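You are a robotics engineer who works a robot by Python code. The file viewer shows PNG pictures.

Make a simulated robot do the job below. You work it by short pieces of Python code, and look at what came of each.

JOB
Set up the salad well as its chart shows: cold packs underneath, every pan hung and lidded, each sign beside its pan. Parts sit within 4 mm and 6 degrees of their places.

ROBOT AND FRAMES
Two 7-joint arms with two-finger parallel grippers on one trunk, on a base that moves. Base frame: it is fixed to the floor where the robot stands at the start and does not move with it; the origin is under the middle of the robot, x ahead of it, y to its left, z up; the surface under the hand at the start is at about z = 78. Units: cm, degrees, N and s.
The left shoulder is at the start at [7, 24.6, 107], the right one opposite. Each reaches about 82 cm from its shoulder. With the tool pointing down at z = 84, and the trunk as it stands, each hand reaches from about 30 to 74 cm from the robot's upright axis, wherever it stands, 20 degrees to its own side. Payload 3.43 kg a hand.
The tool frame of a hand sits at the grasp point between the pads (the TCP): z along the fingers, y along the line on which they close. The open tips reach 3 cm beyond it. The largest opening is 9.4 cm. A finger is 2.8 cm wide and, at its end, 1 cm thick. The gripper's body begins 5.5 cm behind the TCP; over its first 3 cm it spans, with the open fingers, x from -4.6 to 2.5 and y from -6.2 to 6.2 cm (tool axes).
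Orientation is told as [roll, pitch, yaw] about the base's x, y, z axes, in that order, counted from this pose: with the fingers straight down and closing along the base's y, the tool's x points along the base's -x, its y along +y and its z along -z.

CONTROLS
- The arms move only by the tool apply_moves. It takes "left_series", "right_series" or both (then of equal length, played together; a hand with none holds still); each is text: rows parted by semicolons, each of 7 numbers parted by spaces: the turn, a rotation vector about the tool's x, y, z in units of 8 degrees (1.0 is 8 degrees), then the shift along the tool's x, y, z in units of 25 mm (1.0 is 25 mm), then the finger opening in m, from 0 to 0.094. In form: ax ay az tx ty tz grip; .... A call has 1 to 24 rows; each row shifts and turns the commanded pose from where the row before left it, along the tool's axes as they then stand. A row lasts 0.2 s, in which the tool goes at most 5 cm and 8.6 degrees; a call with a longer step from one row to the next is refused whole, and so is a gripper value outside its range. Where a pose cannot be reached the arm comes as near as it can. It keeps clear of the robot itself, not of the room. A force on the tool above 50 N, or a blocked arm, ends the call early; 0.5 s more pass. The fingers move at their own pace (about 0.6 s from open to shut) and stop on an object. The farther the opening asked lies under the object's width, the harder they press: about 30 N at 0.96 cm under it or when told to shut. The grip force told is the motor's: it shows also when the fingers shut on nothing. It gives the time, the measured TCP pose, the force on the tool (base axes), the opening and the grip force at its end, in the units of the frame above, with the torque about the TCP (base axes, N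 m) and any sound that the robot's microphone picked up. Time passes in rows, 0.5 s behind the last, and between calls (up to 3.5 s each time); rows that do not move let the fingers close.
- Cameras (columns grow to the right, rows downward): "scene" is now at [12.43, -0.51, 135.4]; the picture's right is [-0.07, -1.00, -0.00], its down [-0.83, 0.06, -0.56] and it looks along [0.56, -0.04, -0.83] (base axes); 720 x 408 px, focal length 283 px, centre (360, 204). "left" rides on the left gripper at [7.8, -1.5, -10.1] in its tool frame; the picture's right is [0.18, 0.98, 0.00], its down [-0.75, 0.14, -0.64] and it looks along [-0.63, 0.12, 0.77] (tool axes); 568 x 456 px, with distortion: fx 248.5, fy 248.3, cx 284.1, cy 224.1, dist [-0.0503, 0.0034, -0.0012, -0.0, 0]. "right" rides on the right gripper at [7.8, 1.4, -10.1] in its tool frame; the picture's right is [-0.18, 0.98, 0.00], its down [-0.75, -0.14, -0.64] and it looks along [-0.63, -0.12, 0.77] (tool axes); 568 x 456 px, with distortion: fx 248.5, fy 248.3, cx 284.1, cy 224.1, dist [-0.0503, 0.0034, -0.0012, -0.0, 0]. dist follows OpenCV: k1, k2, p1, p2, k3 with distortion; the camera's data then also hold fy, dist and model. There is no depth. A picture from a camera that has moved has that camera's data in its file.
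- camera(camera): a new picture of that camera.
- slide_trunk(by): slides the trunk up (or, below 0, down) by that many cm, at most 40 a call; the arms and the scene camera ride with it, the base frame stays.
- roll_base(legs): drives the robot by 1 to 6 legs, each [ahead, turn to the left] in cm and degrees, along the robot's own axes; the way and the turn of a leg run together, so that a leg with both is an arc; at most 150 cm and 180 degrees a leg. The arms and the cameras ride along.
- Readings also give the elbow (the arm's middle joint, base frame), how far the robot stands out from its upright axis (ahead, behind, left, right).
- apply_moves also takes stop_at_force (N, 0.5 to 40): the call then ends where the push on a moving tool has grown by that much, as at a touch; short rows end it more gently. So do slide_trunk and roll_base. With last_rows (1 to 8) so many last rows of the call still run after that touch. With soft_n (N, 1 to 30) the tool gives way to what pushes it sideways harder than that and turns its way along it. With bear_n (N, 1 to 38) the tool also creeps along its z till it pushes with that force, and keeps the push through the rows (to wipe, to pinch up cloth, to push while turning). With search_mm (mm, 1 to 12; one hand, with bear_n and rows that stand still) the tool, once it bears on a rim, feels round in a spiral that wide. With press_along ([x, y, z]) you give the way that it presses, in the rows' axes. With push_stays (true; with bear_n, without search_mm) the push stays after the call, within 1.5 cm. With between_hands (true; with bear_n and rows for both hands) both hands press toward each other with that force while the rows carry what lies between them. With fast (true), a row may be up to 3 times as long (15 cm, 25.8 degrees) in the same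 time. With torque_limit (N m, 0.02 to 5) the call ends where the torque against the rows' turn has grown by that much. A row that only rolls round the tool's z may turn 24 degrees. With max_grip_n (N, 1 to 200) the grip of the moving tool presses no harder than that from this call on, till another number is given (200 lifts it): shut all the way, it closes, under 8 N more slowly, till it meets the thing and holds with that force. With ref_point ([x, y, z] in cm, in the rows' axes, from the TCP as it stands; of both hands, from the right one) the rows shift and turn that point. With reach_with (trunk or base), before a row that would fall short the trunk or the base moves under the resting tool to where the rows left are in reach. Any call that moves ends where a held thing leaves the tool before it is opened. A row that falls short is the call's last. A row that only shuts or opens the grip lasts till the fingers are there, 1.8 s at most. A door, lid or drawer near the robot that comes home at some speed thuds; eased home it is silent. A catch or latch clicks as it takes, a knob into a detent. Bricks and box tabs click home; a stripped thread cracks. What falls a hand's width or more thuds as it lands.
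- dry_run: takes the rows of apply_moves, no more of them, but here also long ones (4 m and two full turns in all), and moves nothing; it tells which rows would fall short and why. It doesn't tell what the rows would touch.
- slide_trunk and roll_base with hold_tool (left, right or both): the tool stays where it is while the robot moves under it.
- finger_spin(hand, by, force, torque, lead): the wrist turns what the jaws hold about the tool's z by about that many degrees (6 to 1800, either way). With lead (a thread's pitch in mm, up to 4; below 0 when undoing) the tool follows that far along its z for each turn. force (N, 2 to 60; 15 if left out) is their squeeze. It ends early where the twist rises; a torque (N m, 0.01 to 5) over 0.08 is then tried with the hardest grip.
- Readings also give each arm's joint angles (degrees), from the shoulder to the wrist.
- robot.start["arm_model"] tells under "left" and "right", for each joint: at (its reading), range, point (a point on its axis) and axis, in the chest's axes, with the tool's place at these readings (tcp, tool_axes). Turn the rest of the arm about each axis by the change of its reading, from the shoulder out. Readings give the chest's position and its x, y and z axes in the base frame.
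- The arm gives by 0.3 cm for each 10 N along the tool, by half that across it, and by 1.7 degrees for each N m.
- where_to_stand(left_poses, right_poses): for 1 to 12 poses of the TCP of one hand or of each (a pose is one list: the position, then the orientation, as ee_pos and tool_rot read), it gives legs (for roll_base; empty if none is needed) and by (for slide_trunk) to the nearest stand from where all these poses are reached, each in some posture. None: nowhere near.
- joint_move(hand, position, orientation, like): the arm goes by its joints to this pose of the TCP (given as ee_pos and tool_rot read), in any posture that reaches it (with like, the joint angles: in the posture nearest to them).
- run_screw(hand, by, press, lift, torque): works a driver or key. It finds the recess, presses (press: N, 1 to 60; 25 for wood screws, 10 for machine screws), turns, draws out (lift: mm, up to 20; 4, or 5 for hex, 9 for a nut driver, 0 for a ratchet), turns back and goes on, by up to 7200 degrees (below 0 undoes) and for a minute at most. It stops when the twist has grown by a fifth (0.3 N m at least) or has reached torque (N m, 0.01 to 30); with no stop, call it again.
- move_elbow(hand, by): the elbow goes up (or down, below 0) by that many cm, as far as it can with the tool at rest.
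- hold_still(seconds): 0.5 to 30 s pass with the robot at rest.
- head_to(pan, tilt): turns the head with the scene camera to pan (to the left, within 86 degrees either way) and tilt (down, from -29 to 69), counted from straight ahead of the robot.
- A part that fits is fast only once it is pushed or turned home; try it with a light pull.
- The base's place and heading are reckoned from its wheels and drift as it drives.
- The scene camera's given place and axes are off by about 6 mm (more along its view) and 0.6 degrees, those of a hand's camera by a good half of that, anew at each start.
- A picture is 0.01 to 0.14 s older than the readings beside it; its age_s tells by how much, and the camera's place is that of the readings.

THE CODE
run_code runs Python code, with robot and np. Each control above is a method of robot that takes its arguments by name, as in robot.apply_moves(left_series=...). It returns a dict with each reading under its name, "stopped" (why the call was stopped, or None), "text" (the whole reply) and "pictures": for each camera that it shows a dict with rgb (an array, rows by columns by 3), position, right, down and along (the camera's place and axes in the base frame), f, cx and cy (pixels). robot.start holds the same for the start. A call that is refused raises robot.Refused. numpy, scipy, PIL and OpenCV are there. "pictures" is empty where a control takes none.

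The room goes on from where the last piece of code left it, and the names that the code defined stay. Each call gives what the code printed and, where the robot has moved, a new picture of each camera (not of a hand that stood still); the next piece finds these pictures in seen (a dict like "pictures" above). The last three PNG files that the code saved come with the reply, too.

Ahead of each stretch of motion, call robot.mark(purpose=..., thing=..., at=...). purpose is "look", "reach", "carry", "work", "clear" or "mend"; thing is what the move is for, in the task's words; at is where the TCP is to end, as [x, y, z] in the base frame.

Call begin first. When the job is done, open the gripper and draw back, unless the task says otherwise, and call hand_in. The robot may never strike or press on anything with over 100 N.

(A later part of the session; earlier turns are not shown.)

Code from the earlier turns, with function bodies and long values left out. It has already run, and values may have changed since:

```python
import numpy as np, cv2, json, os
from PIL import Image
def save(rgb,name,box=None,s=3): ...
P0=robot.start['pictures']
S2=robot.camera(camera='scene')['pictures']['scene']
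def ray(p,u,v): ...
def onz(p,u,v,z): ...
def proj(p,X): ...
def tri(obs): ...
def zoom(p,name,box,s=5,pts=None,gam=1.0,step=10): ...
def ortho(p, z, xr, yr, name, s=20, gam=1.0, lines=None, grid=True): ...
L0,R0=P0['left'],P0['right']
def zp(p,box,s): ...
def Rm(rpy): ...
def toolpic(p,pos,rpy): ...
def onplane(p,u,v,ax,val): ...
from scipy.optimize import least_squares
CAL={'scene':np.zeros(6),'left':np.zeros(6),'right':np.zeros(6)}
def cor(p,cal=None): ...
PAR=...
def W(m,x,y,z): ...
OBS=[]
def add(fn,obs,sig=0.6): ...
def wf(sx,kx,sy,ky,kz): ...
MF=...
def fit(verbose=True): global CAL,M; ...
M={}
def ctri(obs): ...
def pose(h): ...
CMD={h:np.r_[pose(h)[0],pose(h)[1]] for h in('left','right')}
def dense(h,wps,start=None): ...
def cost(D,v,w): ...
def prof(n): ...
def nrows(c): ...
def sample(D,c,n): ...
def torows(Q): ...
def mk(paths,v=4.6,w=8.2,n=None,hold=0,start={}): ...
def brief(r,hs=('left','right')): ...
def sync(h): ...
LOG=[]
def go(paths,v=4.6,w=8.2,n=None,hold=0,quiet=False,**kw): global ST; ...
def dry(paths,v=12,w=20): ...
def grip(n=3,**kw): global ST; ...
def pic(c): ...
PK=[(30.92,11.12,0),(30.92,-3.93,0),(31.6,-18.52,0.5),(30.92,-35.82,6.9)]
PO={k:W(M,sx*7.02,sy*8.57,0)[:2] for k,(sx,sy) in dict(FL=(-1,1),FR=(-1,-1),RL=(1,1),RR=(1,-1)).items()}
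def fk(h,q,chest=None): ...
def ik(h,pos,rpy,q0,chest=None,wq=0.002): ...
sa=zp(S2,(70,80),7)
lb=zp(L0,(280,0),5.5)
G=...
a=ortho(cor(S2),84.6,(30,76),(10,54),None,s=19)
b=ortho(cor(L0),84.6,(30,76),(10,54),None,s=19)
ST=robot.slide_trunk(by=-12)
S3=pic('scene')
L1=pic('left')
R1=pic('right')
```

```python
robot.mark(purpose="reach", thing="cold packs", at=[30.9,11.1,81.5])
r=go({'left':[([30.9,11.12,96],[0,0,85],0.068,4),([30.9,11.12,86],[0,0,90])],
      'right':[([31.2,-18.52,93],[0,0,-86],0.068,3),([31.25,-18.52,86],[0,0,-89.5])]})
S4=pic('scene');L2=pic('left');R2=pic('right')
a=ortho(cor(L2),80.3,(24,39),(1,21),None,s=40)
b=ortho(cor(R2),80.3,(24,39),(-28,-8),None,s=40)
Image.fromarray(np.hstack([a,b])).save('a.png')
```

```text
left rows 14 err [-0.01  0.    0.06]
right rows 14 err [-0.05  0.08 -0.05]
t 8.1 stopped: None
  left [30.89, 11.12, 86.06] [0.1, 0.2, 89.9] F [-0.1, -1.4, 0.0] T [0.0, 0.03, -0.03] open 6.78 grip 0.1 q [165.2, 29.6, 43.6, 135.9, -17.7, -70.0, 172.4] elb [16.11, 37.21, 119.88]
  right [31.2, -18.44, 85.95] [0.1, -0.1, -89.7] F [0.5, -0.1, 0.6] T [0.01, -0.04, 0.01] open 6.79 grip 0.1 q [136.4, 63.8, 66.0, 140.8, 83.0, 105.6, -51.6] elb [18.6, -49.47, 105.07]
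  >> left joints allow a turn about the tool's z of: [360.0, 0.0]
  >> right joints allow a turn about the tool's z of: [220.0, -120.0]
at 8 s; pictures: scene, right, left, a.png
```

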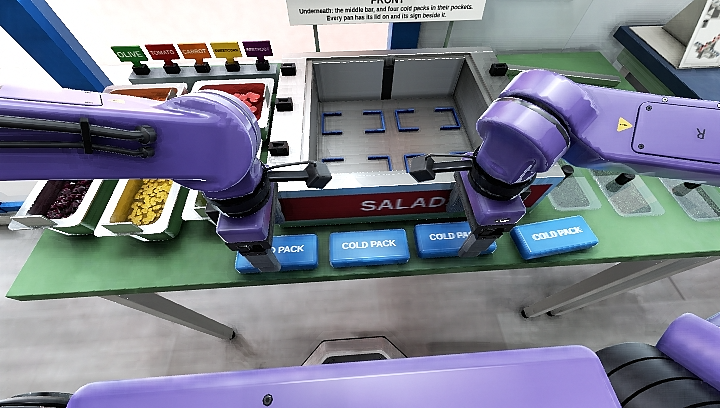

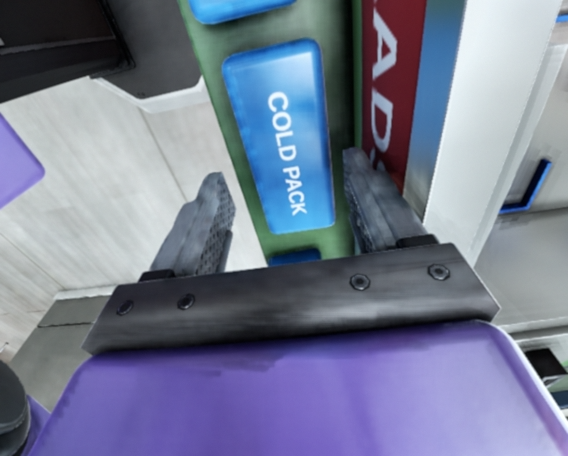

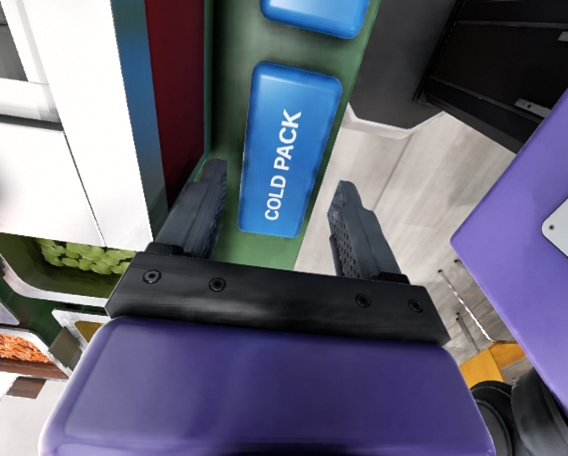

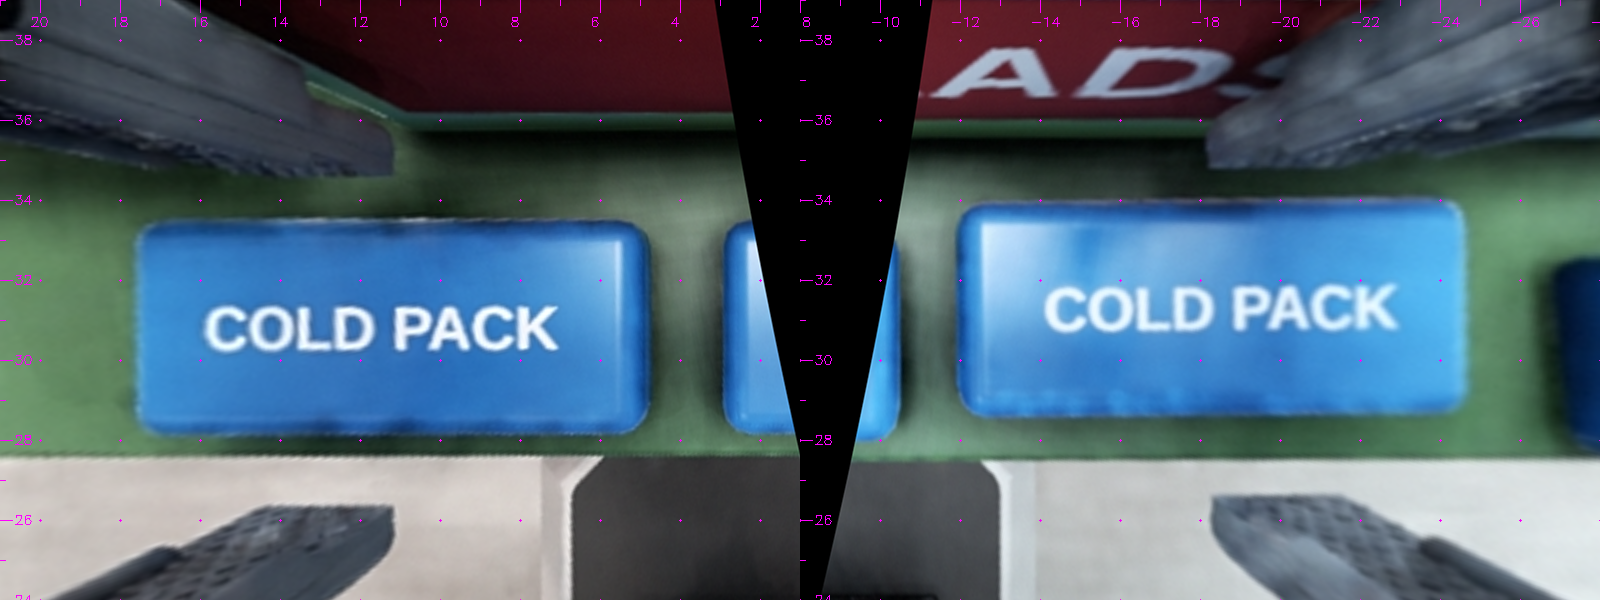

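```python
def og(p,z,c,half,s,yaw=0):
    # gray top view round c (x,y), half=(hx,hy)
    xs=np.arange(half[0],-half[0],-1/s); ys=np.arange(half[1],-half[1],-1/s)
    XX,YY=np.meshgrid(xs,ys,indexing='ij'); a=np.radians(yaw)
    P=np.stack([c[0]+XX.ravel()*np.cos(a)-YY.ravel()*np.sin(a),c[1]+XX.ravel()*np.sin(a)+YY.ravel()*np.cos(a),np.full(XX.size,z)],1)
    uv=proj(p,P).astype(np.float32)
    return cv2.remap(np.asarray(p['rgb']).astype(np.uint8),uv[:,0].reshape(XX.shape),uv[:,1].reshape(XX.shape),cv2.INTER_CUBIC)
def hp(im):
    g=im[...,0].astype(np.float32); return cv2.GaussianBlur(g,(0,0),2)-cv2.GaussianBlur(g,(0,0),14)
TPL=hp(og(cor(L2),80.3,(30.8,11.45),(1.3,5.0),30,0.3))
def findpack(p,c,yaw,z=80.3):
    pc=cor(p); I=hp(og(pc,z,c,(2.3,6.0),30,yaw))
    m=cv2.matchTemplate(I,TPL,cv2.TM_CCOEFF_NORMED); _,sc,_,loc=cv2.minMaxLoc(m)
    Wm=np.array([[1,0,loc[0]],[0,1,loc[1]]],np.float32)
    sc,Wm=cv2.findTransformECC(TPL,I,Wm,cv2.MOTION_AFFINE,(3,100,1e-6),None,5)
    out=[];a=np.radians(yaw)
    for yy in(3.5,-3.5):
        u,v=Wm@np.array([(5.0-yy)*30,1.3*30,1]); X,Y=2.3-v/30,6.0-u/30
        Pw=np.array([c[0]+X*np.cos(a)-Y*np.sin(a),c[1]+X*np.sin(a)+Y*np.cos(a),z]); out.append((Pw,proj(pc,Pw)[0]))
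    d=out[0][0]-out[1][0]
    return sc,(out[0][0]+out[1][0])/2,np.degrees(np.arctan2(-d[0],d[1])),np.linalg.norm(d),[o[1] for o in out]
PAR.update({'kz':(80.3,0.5),'kl':(3.5,0.2)})
for i,(x,y,a) in enumerate(PK): PAR.update({f'k{i}x':(x,2),f'k{i}y':(y,2),f'k{i}a':(a,5)})
def kf(i,s):
    def f(m):
        a=np.radians(m[f'k{i}a']); return [m[f'k{i}x']-s*m['kl']*np.sin(a),m[f'k{i}y']+s*m['kl']*np.cos(a),m['kz']]
    return f
for nm,p,ids in [('S0',P0['scene'],[0,1,2,3]),('S2',S2,[0,1,2,3]),('S3',S3,[0,1,2,3]),('R0',R0,[0,1,2,3]),('R1',R1,[1,2,3]),('L2',L2,[0]),('R2',R2,[2])]:
    for i in ids:
        sc,c,a,l,uv=findpack(p,PK[i][:2],PK[i][2]); print(nm,i,round(sc,2),c.round(2),round(a,1),round(l,2))
        add(kf(i,1),[(p,*uv[0])],0.4); add(kf(i,-1),[(p,*uv[1])],0.4)
def fit(verbose=True,show=None):
    global CAL,M
    names=list(PAR); cams=list(CAL)
    groups={}
    for o in OBS: groups.setdefault(id(o[1][0]),[]).append(o)
    gl=list(groups.values()); nc=6*len(cams); nn=len(names)
    tool=[np.linalg.norm(g[0][1][0]['position'])<15 for g in gl]
    def unpack(x):
        return {c:x[6*i:6*i+6] for i,c in enumerate(cams)},dict(zip(names,x[nc:nc+nn])),x[nc+nn:].reshape(-1,6)
    UV=[np.array([o[1][1:] for o in g]) for g in gl]; SG=[np.array([o[2] for o in g])[:,None] for g in gl]
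    def res(x):
        cal,m,d=unpack(x); out=[]
        for j,g in enumerate(gl):
            p=g[0][1][0]; q=cor(p,{p['cam']:cal[p['cam']]+d[j]})
            out.append(((proj(q,[o[0](m) for o in g])-UV[j])/SG[j]).ravel())
        for c in cams:
            k=1 if c=='scene' else 0.6
            out.append(cal[c]/(k*np.array([.5,.5,1.0,.5,.5,.5])))
        out.append(np.array([(m[n]-PAR[n][0])/PAR[n][1] for n in names]))
        out.append((d/np.array([.06,.06,.06,.07,.07,.07])).ravel())
        return np.concatenate(out)
    x0=np.concatenate([CAL[c] for c in cams]+[[M.get(n,PAR[n][0]) for n in names]]+[np.zeros(6*len(gl))])
    s=least_squares(res,x0,loss='soft_l1',f_scale=1.5,max_nfev=25)
    cal,M,d=unpack(s.x); CAL={c:cal[c].copy() for c in cams}
    sd=np.sqrt(np.diag(np.linalg.inv(s.jac.T@s.jac)))
    r=res(s.x)[:2*len(OBS)].reshape(-1,2); oo=[o for g in gl for o in g]
    if verbose:
        for i,c in enumerate(cams): print(c,CAL[c].round(2),sd[6*i:6*i+6].round(2))
        print('; '.join(f"{n} {M[n]:.2f}±{sd[nc+i]:.2f}" for i,n in enumerate(names) if show is None or n in show))
        print('rms',np.sqrt((r**2).mean()),[(oo[i][1][0]['cam'],np.round(oo[i][1][1:]).tolist(),r[i].round(1).tolist()) for i in range(len(r)) if np.abs(r[i]).max()>2.5])
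fit()
zoom(L1,'a.png',(0,0,340,280),5,gam=1.3)
```

```text
S0 0 0.91 [30.91 11.18 80.3 ] 0.3 6.95
S0 1 0.91 [30.95 -3.86 80.3 ] 0.3 6.97
S0 2 0.9 [ 31.65 -18.47  80.3 ] 0.9 6.97
S0 3 0.89 [ 30.96 -35.73  80.3 ] 6.9 6.98
S2 0 0.91 [30.91 11.19 80.3 ] 0.4 6.96
S2 1 0.91 [30.95 -3.85 80.3 ] 0.4 6.95
S2 2 0.9 [ 31.65 -18.47  80.3 ] 0.9 6.97
S2 3 0.89 [ 30.95 -35.71  80.3 ] 7.1 6.98
S3 0 0.95 [30.95 11.19 80.3 ] 0.2 6.97
S3 1 0.96 [30.99 -3.86 80.3 ] 0.4 6.99
S3 2 0.92 [ 31.7  -18.47  80.3 ] 0.8 6.98
S3 3 0.9 [ 31.01 -35.74  80.3 ] 6.9 7.0
R0 0 0.85 [30.93 11.04 80.3 ] 0.3 6.97
R0 1 0.91 [30.95 -3.97 80.3 ] 0.2 6.97
R0 2 0.91 [ 31.65 -18.58  80.3 ] 0.7 6.99
R0 3 0.86 [ 30.94 -35.83  80.3 ] 6.8 7.02
R1 1 0.94 [30.86 -4.   80.3 ] 0.3 6.94
R1 2 0.94 [ 31.56 -18.54  80.3 ] 0.7 6.96
R1 3 0.91 [ 30.86 -35.73  80.3 ] 6.9 6.99
L2 0 1.0 [30.8  11.45 80.3 ] 0.3 7.0
R2 2 0.99 [ 31.3  -18.53  80.3 ] 0.7 6.98
scene [ 0.47  0.45 -0.21  0.29  0.07 -0.34] [0.13 0.13 0.1  0.15 0.14 0.1 ]
left [ 0.17 -0.27 -0.55 -0.1   0.29 -0.05] [0.06 0.09 0.09 0.16 0.14 0.1 ]
right [-0.04  0.12  0.55  0.24 -0.06  0.07] [0.06 0.08 0.09 0.14 0.12 0.09]
w 4.69±0.04; px 2.32±0.06; pz -5.41±0.08; pz2 -7.24±0.08; s1 3.96±0.03; s2 2.17±0.02; sz -6.22±0.08; tx 1.37±0.04; tz 2.94±0.08; cx 54.89±0.10; cy -11.28±0.07; yaw 0.06±0.12; zt 88.61±0.15; zl 88.03±0.17; zf 78.26±0.28; zp 78.66±0.18; z0 78.13±0.24; pa 1.74±0.03; pb 15.31±0.06; pc 3.90±0.03; pd 10.06±0.06; ox 18.49±0.08; oy 23.00±0.09; rx 16.16±0.09; ry 17.82±0.08; ix 15.15±0.08; iy 16.60±0.08; sy 21.01±0.10; zs 90.55±0.19; sx 10.87±0.11; slot 1.20±0.09; kz 80.30±0.13; kl 3.49±0.02; k0x 30.82±0.06; k0y 11.25±0.07; k0a 0.18±0.28; k1x 30.82±0.05; k1y -3.81±0.05; k1a 0.22±0.32; k2x 31.50±0.05; k2y -18.41±0.05; k2a 0.67±0.25; k3x 30.77±0.07; k3y -35.64±0.10; k3a 6.78±0.33
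rms 0.5299869966214994 [('scene', [518.0, 160.0], [2.9, 1.6])]
at 8 s; pictures: a.png
```

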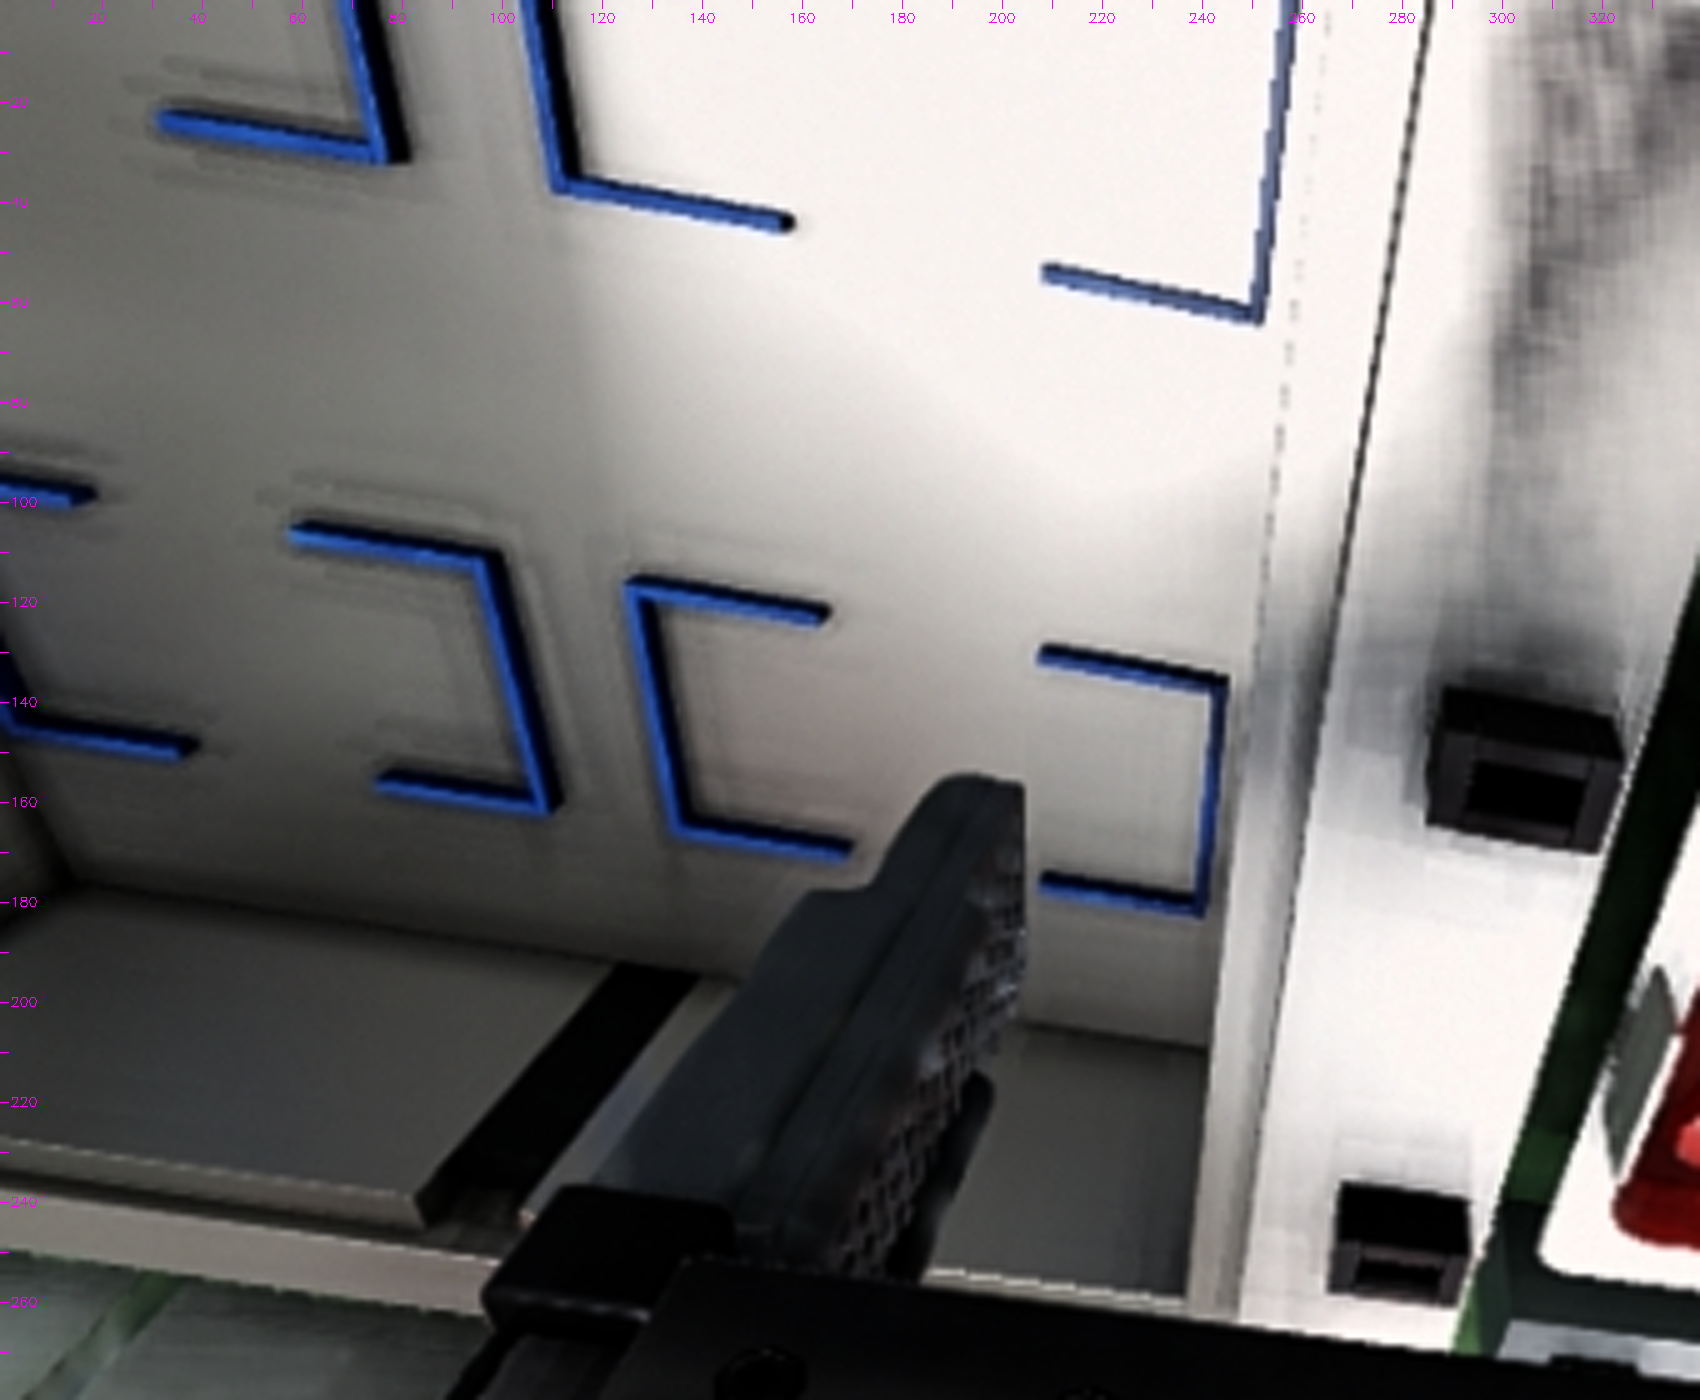

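```python
l1=zp(L1,(0,0),5)
for k,XY in {'FRp far-left':(384,152),'FLp far-right':(565,182),'FLp far-left':(1256,313),'RRp near-left':(488,561),'RRp far-left':(549,805),'RLp near-right':(638,589),'RLp far-right':(681,827),'RLp near-left':(1219,688),'RLp far-left':(1199,906),'sock L mid':(1524,790),'sock L rear':(1396,1277),'slot R':(414,1194)}.items():
    add(MF[k],[l1(*XY)],0.6)
fit(show=['cx','cy','yaw','zt','zl','zf','zp','z0','ox','pa','pb','pc','pd','rx','ry','kz','k0x','k0y','k1x','k1y','k2x','k2y','k3x','k3y','sx','sy','zs'])
a=ortho(cor(L2),M['zt'],(30,44),(0,16),None,s=50,gam=1.5)
b=ortho(cor(R2),M['zt'],(30,44),(-24,-8),None,s=50,gam=1.5)
Image.fromarray(np.hstack([a,b])).save('a.png')
```

```text
scene [ 0.47  0.47 -0.2   0.32  0.07 -0.35] [0.13 0.12 0.1  0.15 0.14 0.1 ]
left [ 0.17 -0.26 -0.54 -0.07  0.3  -0.07] [0.06 0.08 0.09 0.14 0.14 0.09]
right [-0.04  0.11  0.55  0.21 -0.04  0.07] [0.07 0.08 0.09 0.14 0.12 0.09]
cx 54.85±0.08; cy -11.27±0.06; yaw 0.06±0.11; zt 88.67±0.14; zl 88.09±0.15; zf 78.34±0.27; zp 78.75±0.16; z0 78.19±0.23; pa 1.73±0.02; pb 15.28±0.05; pc 3.92±0.02; pd 10.06±0.05; ox 18.47±0.07; rx 16.15±0.08; ry 17.80±0.08; sy 20.97±0.07; zs 90.59±0.15; sx 10.89±0.09; kz 80.33±0.13; k0x 30.82±0.06; k0y 11.24±0.07; k1x 30.82±0.05; k1y -3.81±0.05; k2x 31.50±0.05; k2y -18.40±0.05; k3x 30.78±0.07; k3y -35.62±0.09
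rms 0.5338058656752502 [('scene', [518.0, 160.0], [2.9, 1.6])]
at 8 s; pictures: a.png
```

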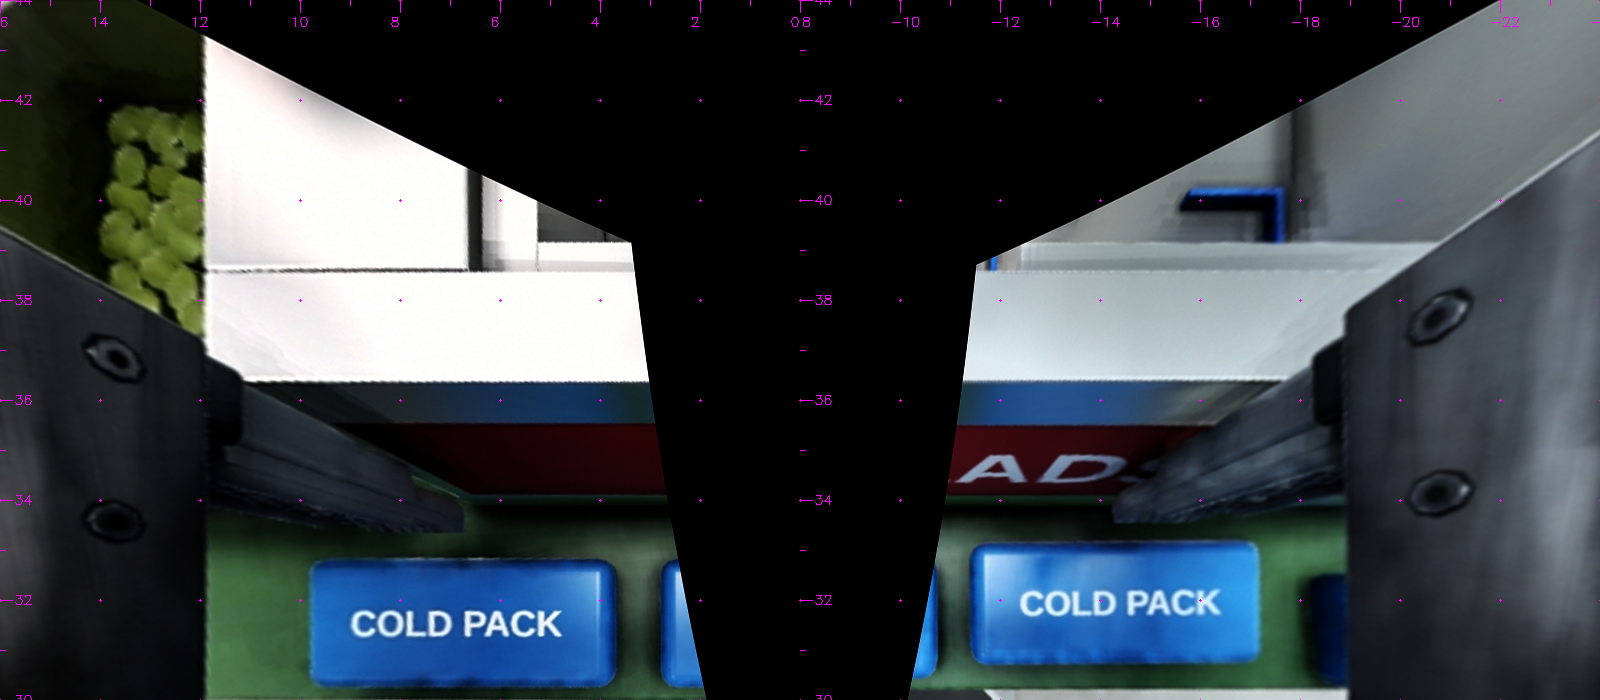

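```python
r=go({'left':[([30.82,11.25,81.6],[0,0,89.8],0.066)],
      'right':[([31.15,-18.42,84.5],[0,0,-89.3],0.066,1),([31.15,-18.42,81.6],)]},v=2,stop_at_force=10)
if not r['stopped']:
    r=grip(n=2,left=0.040,right=0.040)
L3=pic('left');R3=pic('right')
for p,i in((L3,0),(R3,2)):
    try:
        sc,c,a,l,uv=findpack(p,p['tcp'][0][:2],0,M['kz']); print(round(sc,2),c.round(2),round(a,1),round(l,2),p['tcp'])
    except Exception as e: print(e)
```

```text
left rows 3 err [-0.05 -0.07 -0.01]
right rows 3 err [-0.03  0.01 -0.24]
t 10.5 stopped: None
  left [30.77, 11.18, 81.59] [0.1, 0.2, 89.9] F [-0.3, 0.0, -0.5] T [0.02, 0.0, 0.0] open 6.64 grip 0.0 q [161.0, 26.2, 40.6, 138.9, -26.3, -60.0, 172.3] elb [17.95, 35.62, 119.84]
  right [31.12, -18.41, 81.36] [0.0, -0.1, -89.2] F [1.1, 0.4, 0.3] T [0.0, -0.01, -0.02] open 6.67 grip 0.1 q [131.5, 64.2, 61.7, 143.8, 77.7, 99.1, -47.2] elb [19.02, -49.78, 103.89]
  >> left joints allow a turn about the tool's z of: [360.0, -10.0]
  >> right joints allow a turn about the tool's z of: [220.0, -120.0]
t 11.2 stopped: None
  left [30.78, 11.18, 81.58] [0.1, 0.2, 89.9] F [0.7, 1.2, -0.2] T [-0.06, 0.02, 0.02] open 5.56 grip 29.5 q [161.0, 26.2, 40.6, 138.8, -26.2, -60.0, 172.2] elb [17.95, 35.62, 119.84]
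  right [31.12, -18.4, 81.37] [0.0, -0.1, -89.2] F [0.2, -0.8, 0.4] T [-0.04, -0.03, -0.05] open 5.54 grip 30.2 q [131.5, 64.3, 61.7, 143.8, 77.7, 99.1, -47.2] elb [19.02, -49.78, 103.89]
  >> left joints allow a turn about the tool's z of: [360.0, -10.0]
  >> right joints allow a turn about the tool's z of: [220.0, -120.0]
1.0 [30.57 11.15 80.33] 0.2 6.93 (array([30.78, 11.18, 81.58]), array([ 0.1,  0.2, 89.9]))
0.98 [ 30.94 -18.35  80.33] 0.9 6.93 (array([ 31.12, -18.4 ,  81.37]), array([  0. ,  -0.1, -89.2]))
at 11 s; pictures: scene, right, left
```

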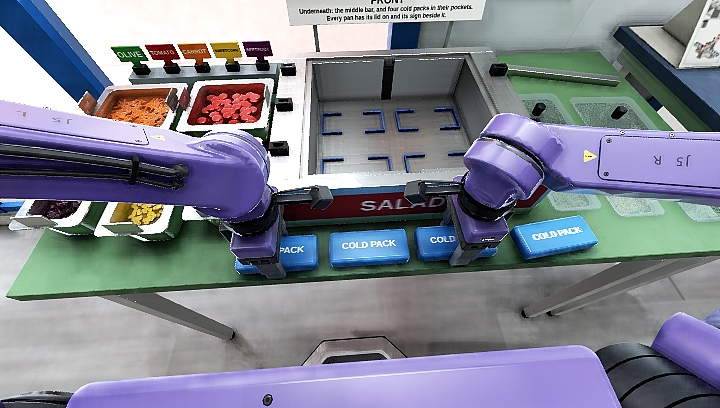

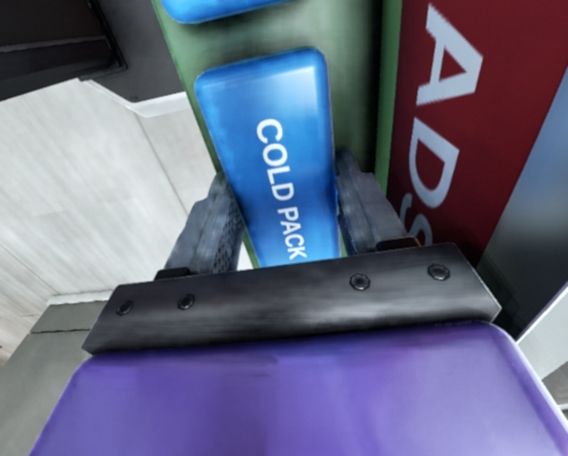

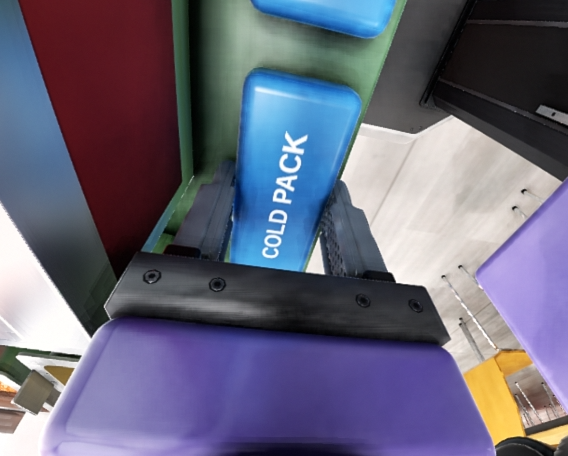

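```python
a=ortho(cor(L3),79.6,(26,36),(3,19),None,s=50,gam=0.7)
b=ortho(cor(R3),79.6,(26,36),(-26,-10),None,s=50,gam=0.7)
c=ortho(cor(L1),78.85,(56,68),(-14,6),None,s=80)
Image.fromarray(np.vstack([np.hstack([a,b]),c])).save('a.png')
```

```text
at 11 s; pictures: a.png
```

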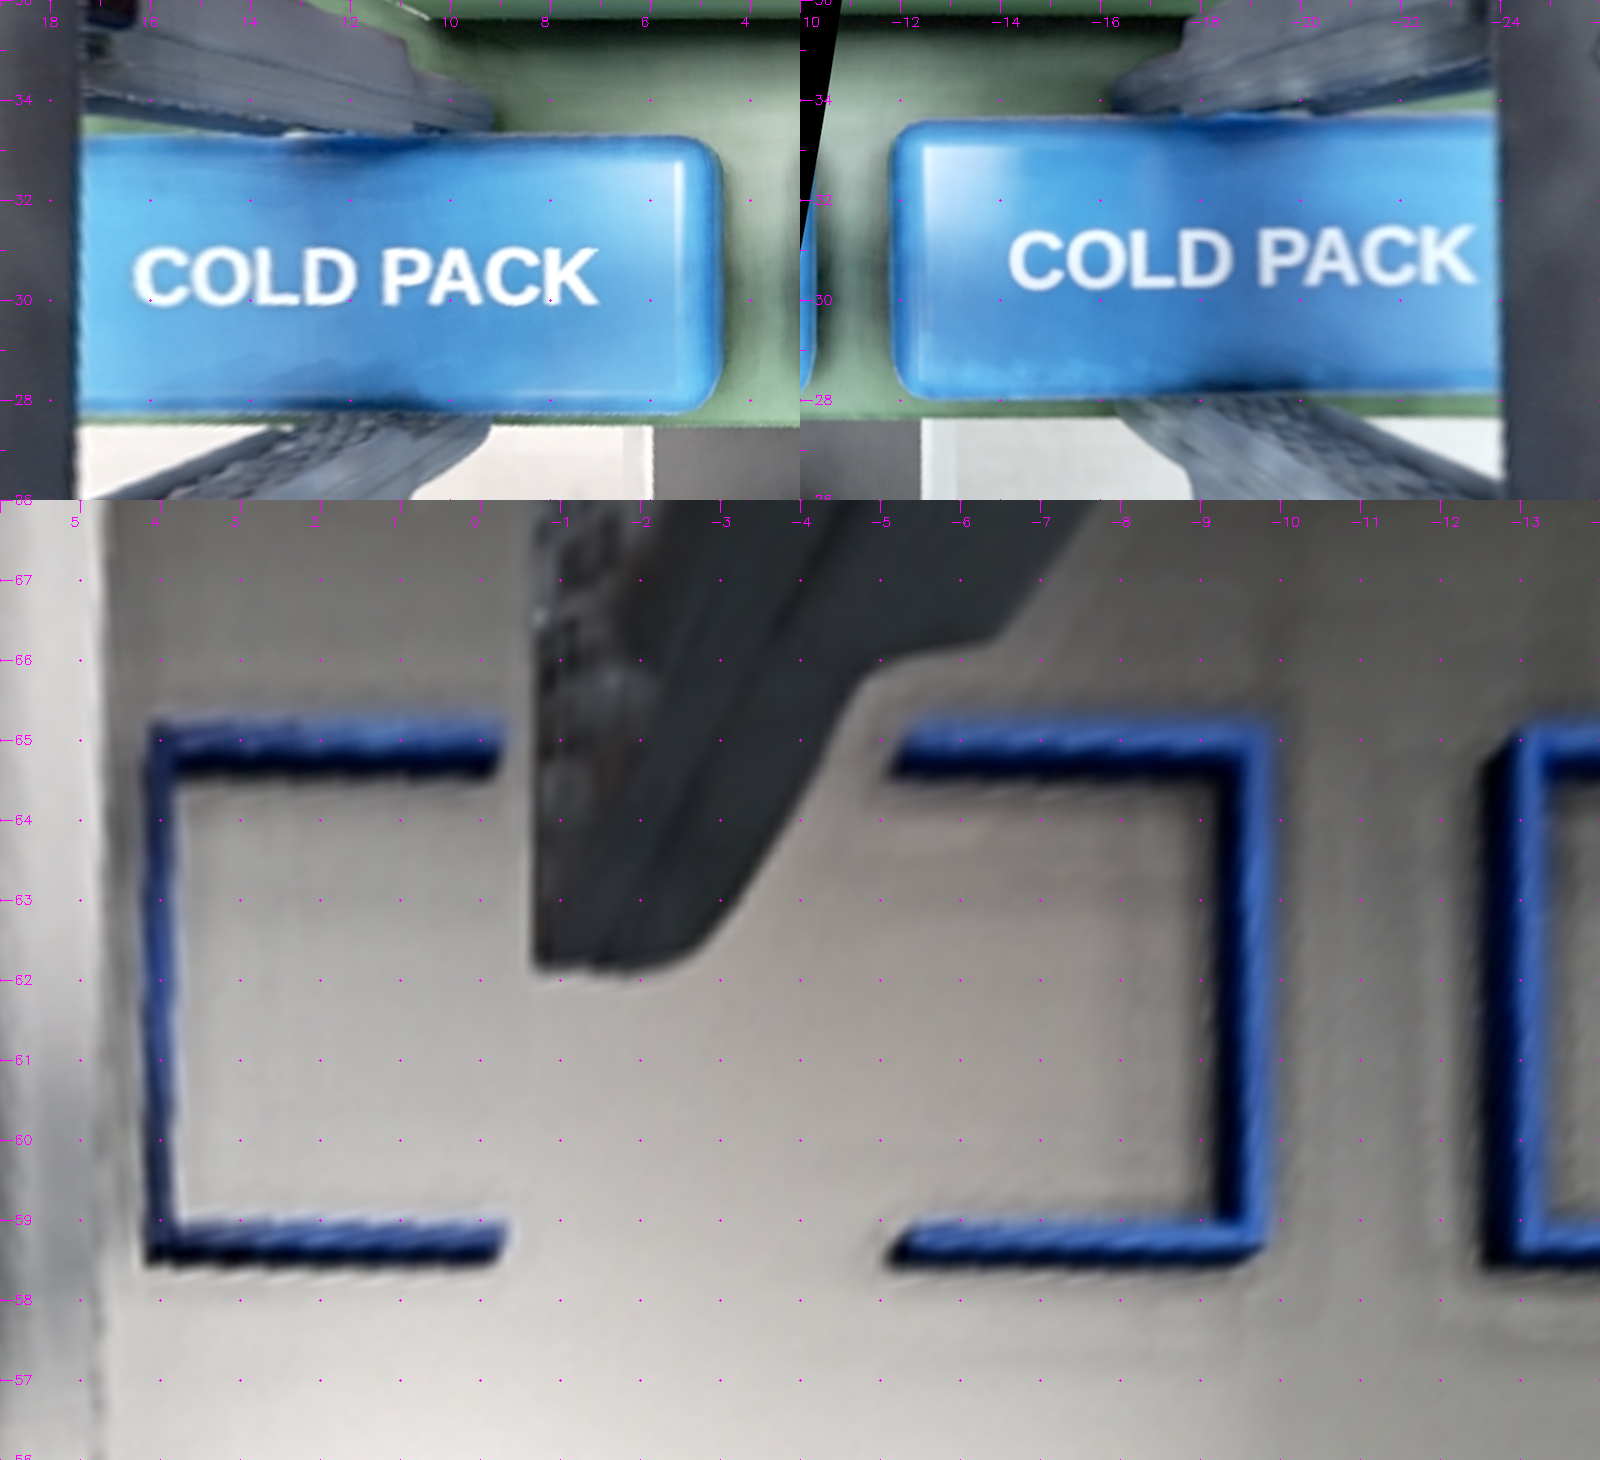

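```python
L0['tcp']=(np.array(robot.start['left_ee_pos']),np.array(robot.start['left_tool_rot'])); R0['tcp']=(np.array(robot.start['right_ee_pos']),np.array(robot.start['right_tool_rot']))
np.set_printoptions(suppress=True,linewidth=160)
for p in(L0,L1,L2,L3,R0,R1,R2,R3):
    q=toolpic(p,*p['tcp']); print(p['cam'],q['position'].round(2),q['right'].round(4),q['down'].round(4),q['along'].round(4))
for r in [robot.start]+LOG+[ST]:
    for h in('left','right'):
        p,R,_=fk(h,r[h+'_joint angles'],r['chest position']); print(h,(np.array(r[h+'_ee_pos'])-p).round(2),r['chest position'],r['robot x, y, heading'],end=' | ')
    print()
print(CMD)
```

```text
left [  7.78  -1.49 -10.16] [ 0.1859  0.9826 -0.0006] [-0.754   0.1423 -0.6414] [-0.6301  0.1197  0.7672]
left [  7.8   -1.48 -10.22] [ 0.1849  0.9828 -0.0008] [-0.7536  0.1413 -0.642 ] [-0.6308  0.1193  0.7668]
left [  7.8   -1.37 -10.07] [0.1859 0.9826 0.0016] [-0.7522  0.1433 -0.6431] [-0.6322  0.1184  0.7658]
left [  7.75  -1.29 -10.11] [ 0.1862  0.9825 -0.0019] [-0.7539  0.1416 -0.6415] [-0.6301  0.121   0.7671]
right [  7.75   1.54 -10.16] [-0.1857  0.9826 -0.0006] [-0.7539 -0.1429 -0.6413] [-0.6303 -0.1186  0.7673]
right [  7.97   1.48 -10.02] [-0.1857  0.9827 -0.0009] [-0.7532 -0.1429 -0.6422] [-0.6311 -0.1185  0.7666]
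right [  7.81   1.37 -10.05] [-0.1832  0.9831  0.0015] [-0.7535 -0.1393 -0.6424] [-0.6314 -0.1189  0.7663]
right [  7.84   1.27 -10.13] [-0.1852  0.9827  0.001 ] [-0.7558 -0.142  -0.6393] [-0.628  -0.1191  0.769 ]
left [ 0.15 -0.02 -0.02] [-0.06, -0.03, 106.98] [0.2, 0.36, -0.3] | right [ 0.09 -0.03  0.08] [-0.06, -0.03, 106.98] [0.2, 0.36, -0.3] | 
left [ 0.    0.15 -0.07] [0.01, -0.03, 95.14] [0.2, 0.36, -0.3] | right [-0.    0.   -0.04] [0.01, -0.03, 95.14] [0.2, 0.36, -0.3] | 
left [ 0.11 -0.02  0.07] [-0.05, -0.03, 95.01] [0.2, 0.36, -0.3] | right [ 0.18 -0.02 -0.01] [-0.05, -0.03, 95.01] [0.2, 0.36, -0.3] | 
left [0.08 0.   0.02] [-0.05, -0.02, 95.01] [0.2, 0.36, -0.3] | right [ 0.17 -0.01 -0.01] [-0.05, -0.02, 95.01] [0.2, 0.36, -0.3] | 
{'left': array([30.82, 11.25, 81.6 ,  0.  ,  0.  , 89.8 ]), 'right': array([ 31.15, -18.42,  81.6 ,   0.  ,   0.  , -89.3 ])}
at 11 s; pictures: none, as the robot has not moved
```

```python
PO={k:W(M,sx*7.02,sy*8.51,0)[:2] for k,(sx,sy) in dict(FL=(-1,1),FR=(-1,-1),RL=(1,1),RR=(1,-1)).items()}
print(PO)
paths={'left':[([30.8,11.25,96],None,None,3),([50,-1.5,95.5],[0,0,90],None,6),([PO['RL'][0]-1,PO['RL'][1],86],None,None,2),([*PO['RL'],83.6],)],
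       'right':[([31.1,-18.42,95],None,None,2.5),([*PO['FR'],94.5],[0,0,-90],None,4),([*PO['FR'],83.4],)]}
Q=mk(paths)
def campos(h,q): return q[:3]+Rm(q[3:6])@np.array([9,-1.5 if h=='left' else 1.5,-11])
print([round(float(np.linalg.norm(campos('left',a)-campos('right',b))),1) for a,b in zip(Q['left'],Q['right'])])
print(Q['left'][:,:3].round(1).tolist())
d=dry(paths,4.6,8.2)
if 'every row is in reach' in d['text']:
    robot.mark(purpose="carry", thing="cold packs", at=[*PO['RL'].round(1).tolist(),81.8])
    r=go(paths)
    S5=pic('scene');L4=pic('left');R4=pic('right')
```

```text
{'FL': array([47.81762177, -2.77031451]), 'FR': array([ 47.8356775 , -19.79030493]), 'RL': array([61.85761387, -2.75542013]), 'RR': array([ 61.8756696 , -19.77541055])}
[11.6, 11.7, 11.7, 11.9, 11.6, 9.4, 7.6, 6.1, 5.0, 4.8, 5.7, 8.5, 11.8, 13.6, 14.1]
[[30.8, 11.2, 81.6], [30.8, 11.2, 83.5], [30.8, 11.2, 87.2], [30.8, 11.2, 91.4], [31.6, 10.7, 95.4], [35.1, 8.4, 95.9], [38.7, 6.0, 95.8], [42.2, 3.7, 95.7], [45.8, 1.3, 95.6], [49.5, -0.6, 94.7], [53.1, -1.8, 92.7], [56.3, -2.2, 89.9], [59.6, -2.6, 87.1], [61.4, -2.8, 84.8], [61.9, -2.8, 83.6]]
14 rows: left hand would fall short: row 3, 4 (row 3: joint 1, 7 at its end (1 is at the shoulder); short by 1.0 cm and 0.0 degrees; another posture of the arm reaches the last pose; with reach_with the robot looks for a place from which the rows are in reach)
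at 11 s; pictures: scene
```

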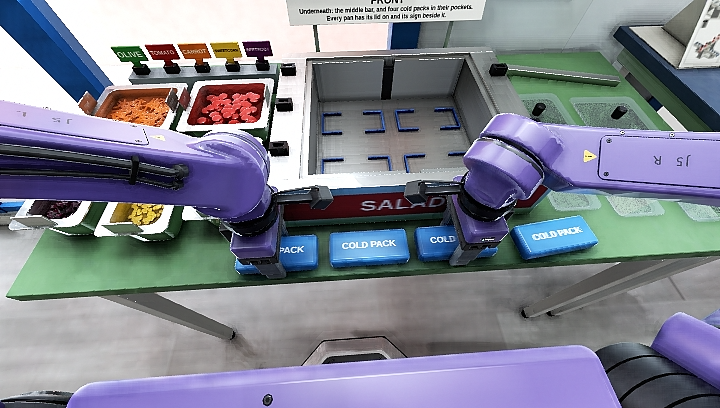

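```python
paths={'left':[([30.8,11.25,84],None,None,1),([30.8,11.25,96],[0,0,80],None,3),([49,5,95.5],[0,0,88],None,6),([57.5,-2.6,92.5],[0,0,90],None,3),([*PO['RL'],86],None,None,2),([*PO['RL'],83.6],)],
       'right':[([31.1,-18.42,84],None,None,1),([31.0,-21,95],None,None,2.5),([41,-22.5,95],None,None,4),([*PO['FR'],93],[0,0,-90],None,3),([*PO['FR'],83.4],)]}
Q=mk(paths)
print([round(float(np.linalg.norm(campos('left',a)-campos('right',b))),1) for a,b in zip(Q['left'],Q['right'])])
print(Q['left'][:,:3].round(1).tolist());print(Q['right'][:,:3].round(1).tolist())
d=dry(paths,4.6,8.2)
if 'every row is in reach' in d['text'] and min(np.linalg.norm(campos('left',a)-campos('right',b)) for a,b in zip(Q['left'],Q['right']))>9:
    robot.mark(purpose="carry", thing="cold packs", at=[*PO['RL'].round(1).tolist(),81.8])
    r=go(paths)
    S5=pic('scene');L4=pic('left');R4=pic('right')
```

```text
[11.6, 11.7, 12.1, 13.0, 13.5, 12.8, 12.3, 12.0, 10.9, 9.2, 8.2, 10.5, 13.0, 14.1, 14.1]
[[30.8, 11.2, 81.6], [30.8, 11.2, 83.6], [30.8, 11.2, 87.3], [30.8, 11.2, 91.7], [32.0, 10.8, 95.6], [36.1, 9.4, 95.9], [40.2, 8.0, 95.7], [44.3, 6.6, 95.6], [48.3, 4.7, 95.2], [51.9, 2.4, 94.4], [55.1, -0.4, 93.4], [58.2, -2.5, 91.3], [60.7, -2.7, 87.7], [61.9, -2.8, 84.9], [61.9, -2.8, 83.6]]
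[[31.2, -18.4, 81.6], [31.1, -18.4, 83.0], [31.1, -18.8, 85.7], [31.1, -19.5, 88.8], [31.0, -20.3, 91.9], [32.0, -21.1, 94.6], [35.0, -21.6, 95.0], [38.2, -22.0, 95.0], [41.3, -22.0, 94.7], [44.3, -21.2, 94.0], [47.0, -20.1, 92.7], [47.8, -19.8, 89.8], [47.8, -19.8, 86.6], [47.8, -19.8, 84.4], [47.8, -19.8, 83.4]]
14 rows: every row is in reach
at 11 s; pictures: scene
```

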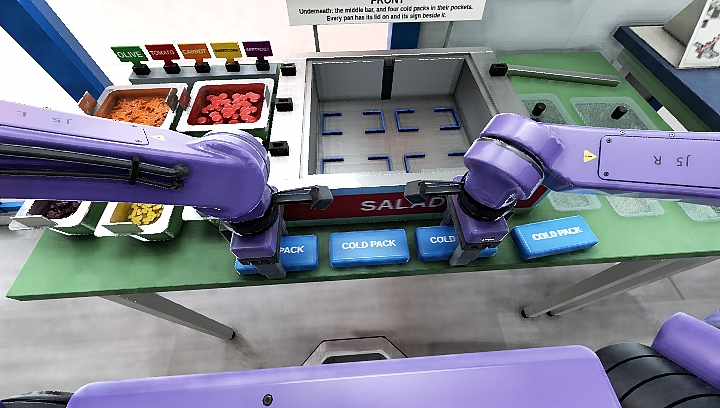

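```python
paths['left']=[([30.8,11.25,84],None,None,1),([30.8,11.25,96.3],[0,0,80],None,3),([49.5,4.5,96.5],[0,0,88],None,6),([57.5,-2.7,93.2],[0,0,90],None,3),([*PO['RL'],86],None,None,2),([*PO['RL'],83.6],)]
d=dry(paths,4.6,8.2)
if 'every row is in reach' in d['text']:
    robot.mark(purpose="carry", thing="cold packs", at=[*PO['RL'].round(1).tolist(),81.8])
    r=go(paths)
    S5=pic('scene');L4=pic('left');R4=pic('right'); print(r['chest position'])
```

```text
14 rows: every row is in reach
left rows 14 err [ 0.15 -0.13 -0.05]
right rows 14 err [-0.07 -0.14 -0.17]
t 14.5 stopped: None
  left [62.01, -2.89, 83.55] [0.2, 0.1, 89.8] F [0.1, -0.7, -1.3] T [0.0, 0.03, -0.02] open 5.56 grip 29.9 q [111.9, -18.1, 34.7, 28.6, 6.5, -102.8, 154.1] elb [32.94, 14.12, 102.62]
  right [47.77, -19.93, 83.23] [0.0, -0.1, -90.1] F [-0.1, -0.6, -1.6] T [-0.04, -0.03, -0.02] open 5.54 grip 30.1 q [122.9, 48.8, 63.2, 108.0, 79.0, 99.9, -67.7] elb [25.39, -44.51, 105.17]
  >> left joints allow a turn about the tool's z of: [340.0, -20.0]
  >> right joints allow a turn about the tool's z of: [240.0, -100.0]
[0.01, -0.01, 95.07]
at 15 s; pictures: scene, right, left
```

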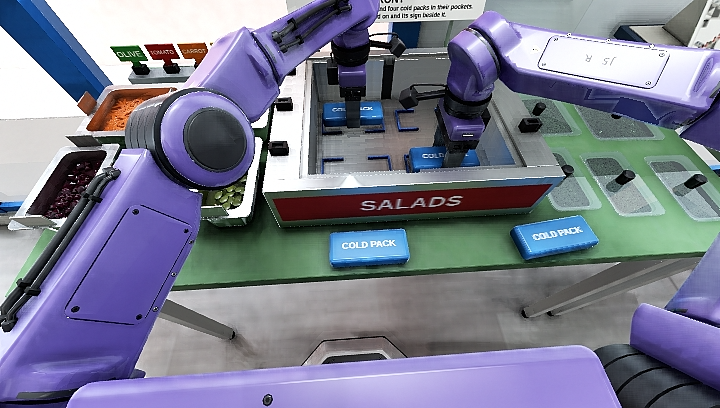

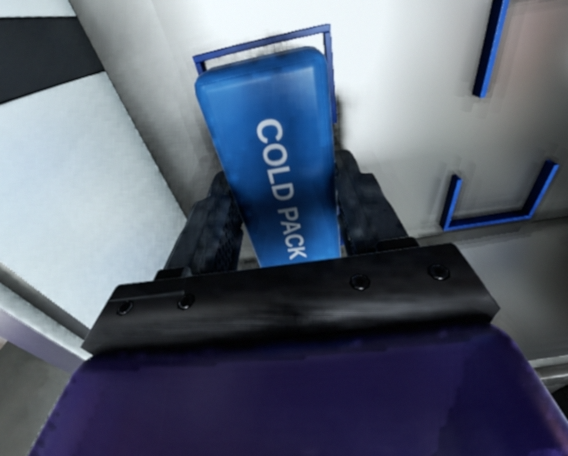

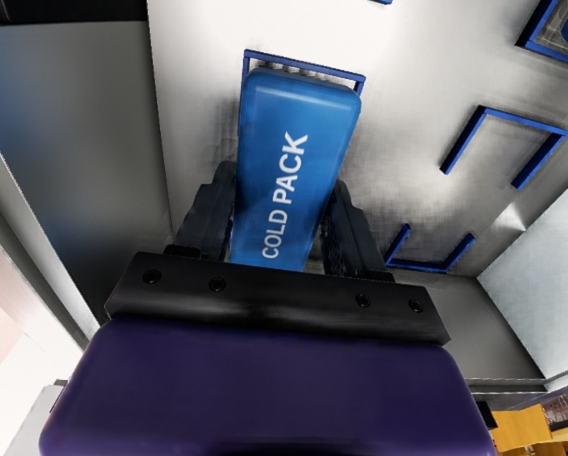

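```python
def rect(c,hx,hy,yaw=0):
    a=np.radians(yaw); R=np.array([[np.cos(a),-np.sin(a)],[np.sin(a),np.cos(a)]])
    return [np.array(c[:2])+R@np.array(v) for v in[(hx,hy),(hx,-hy),(-hx,-hy),(-hx,hy),(hx,hy)]]
rows=[]
for p,k,yr in((L4,'RL',(-11,-4)),(R4,'FR',(-18.5,-11.5))):
    c=PO[k]; xr=(round(c[0])-4.5,round(c[0])+4.5)
    sc,cc,a,l,uv=findpack(p,p['tcp'][0][:2],0,M['kz']+1.95); print(k,cc.round(2),round(a,1),round(l,2))
    rows.append(np.hstack([ortho(cor(p),78.9,xr,yr,None,s=80,lines=[rect(c,2.98,6.7)],gam=0.8),ortho(cor(p),81.55,xr,yr,None,s=80,lines=[rect(c,2.98,6.7)],gam=0.8)]))
Image.fromarray(np.vstack(rows)).save('a.png')
```

```text
RL [61.92 -2.88 82.28] 0.0 6.94
FR [ 47.75 -19.86  82.28] -0.1 6.85
at 15 s; pictures: a.png
```

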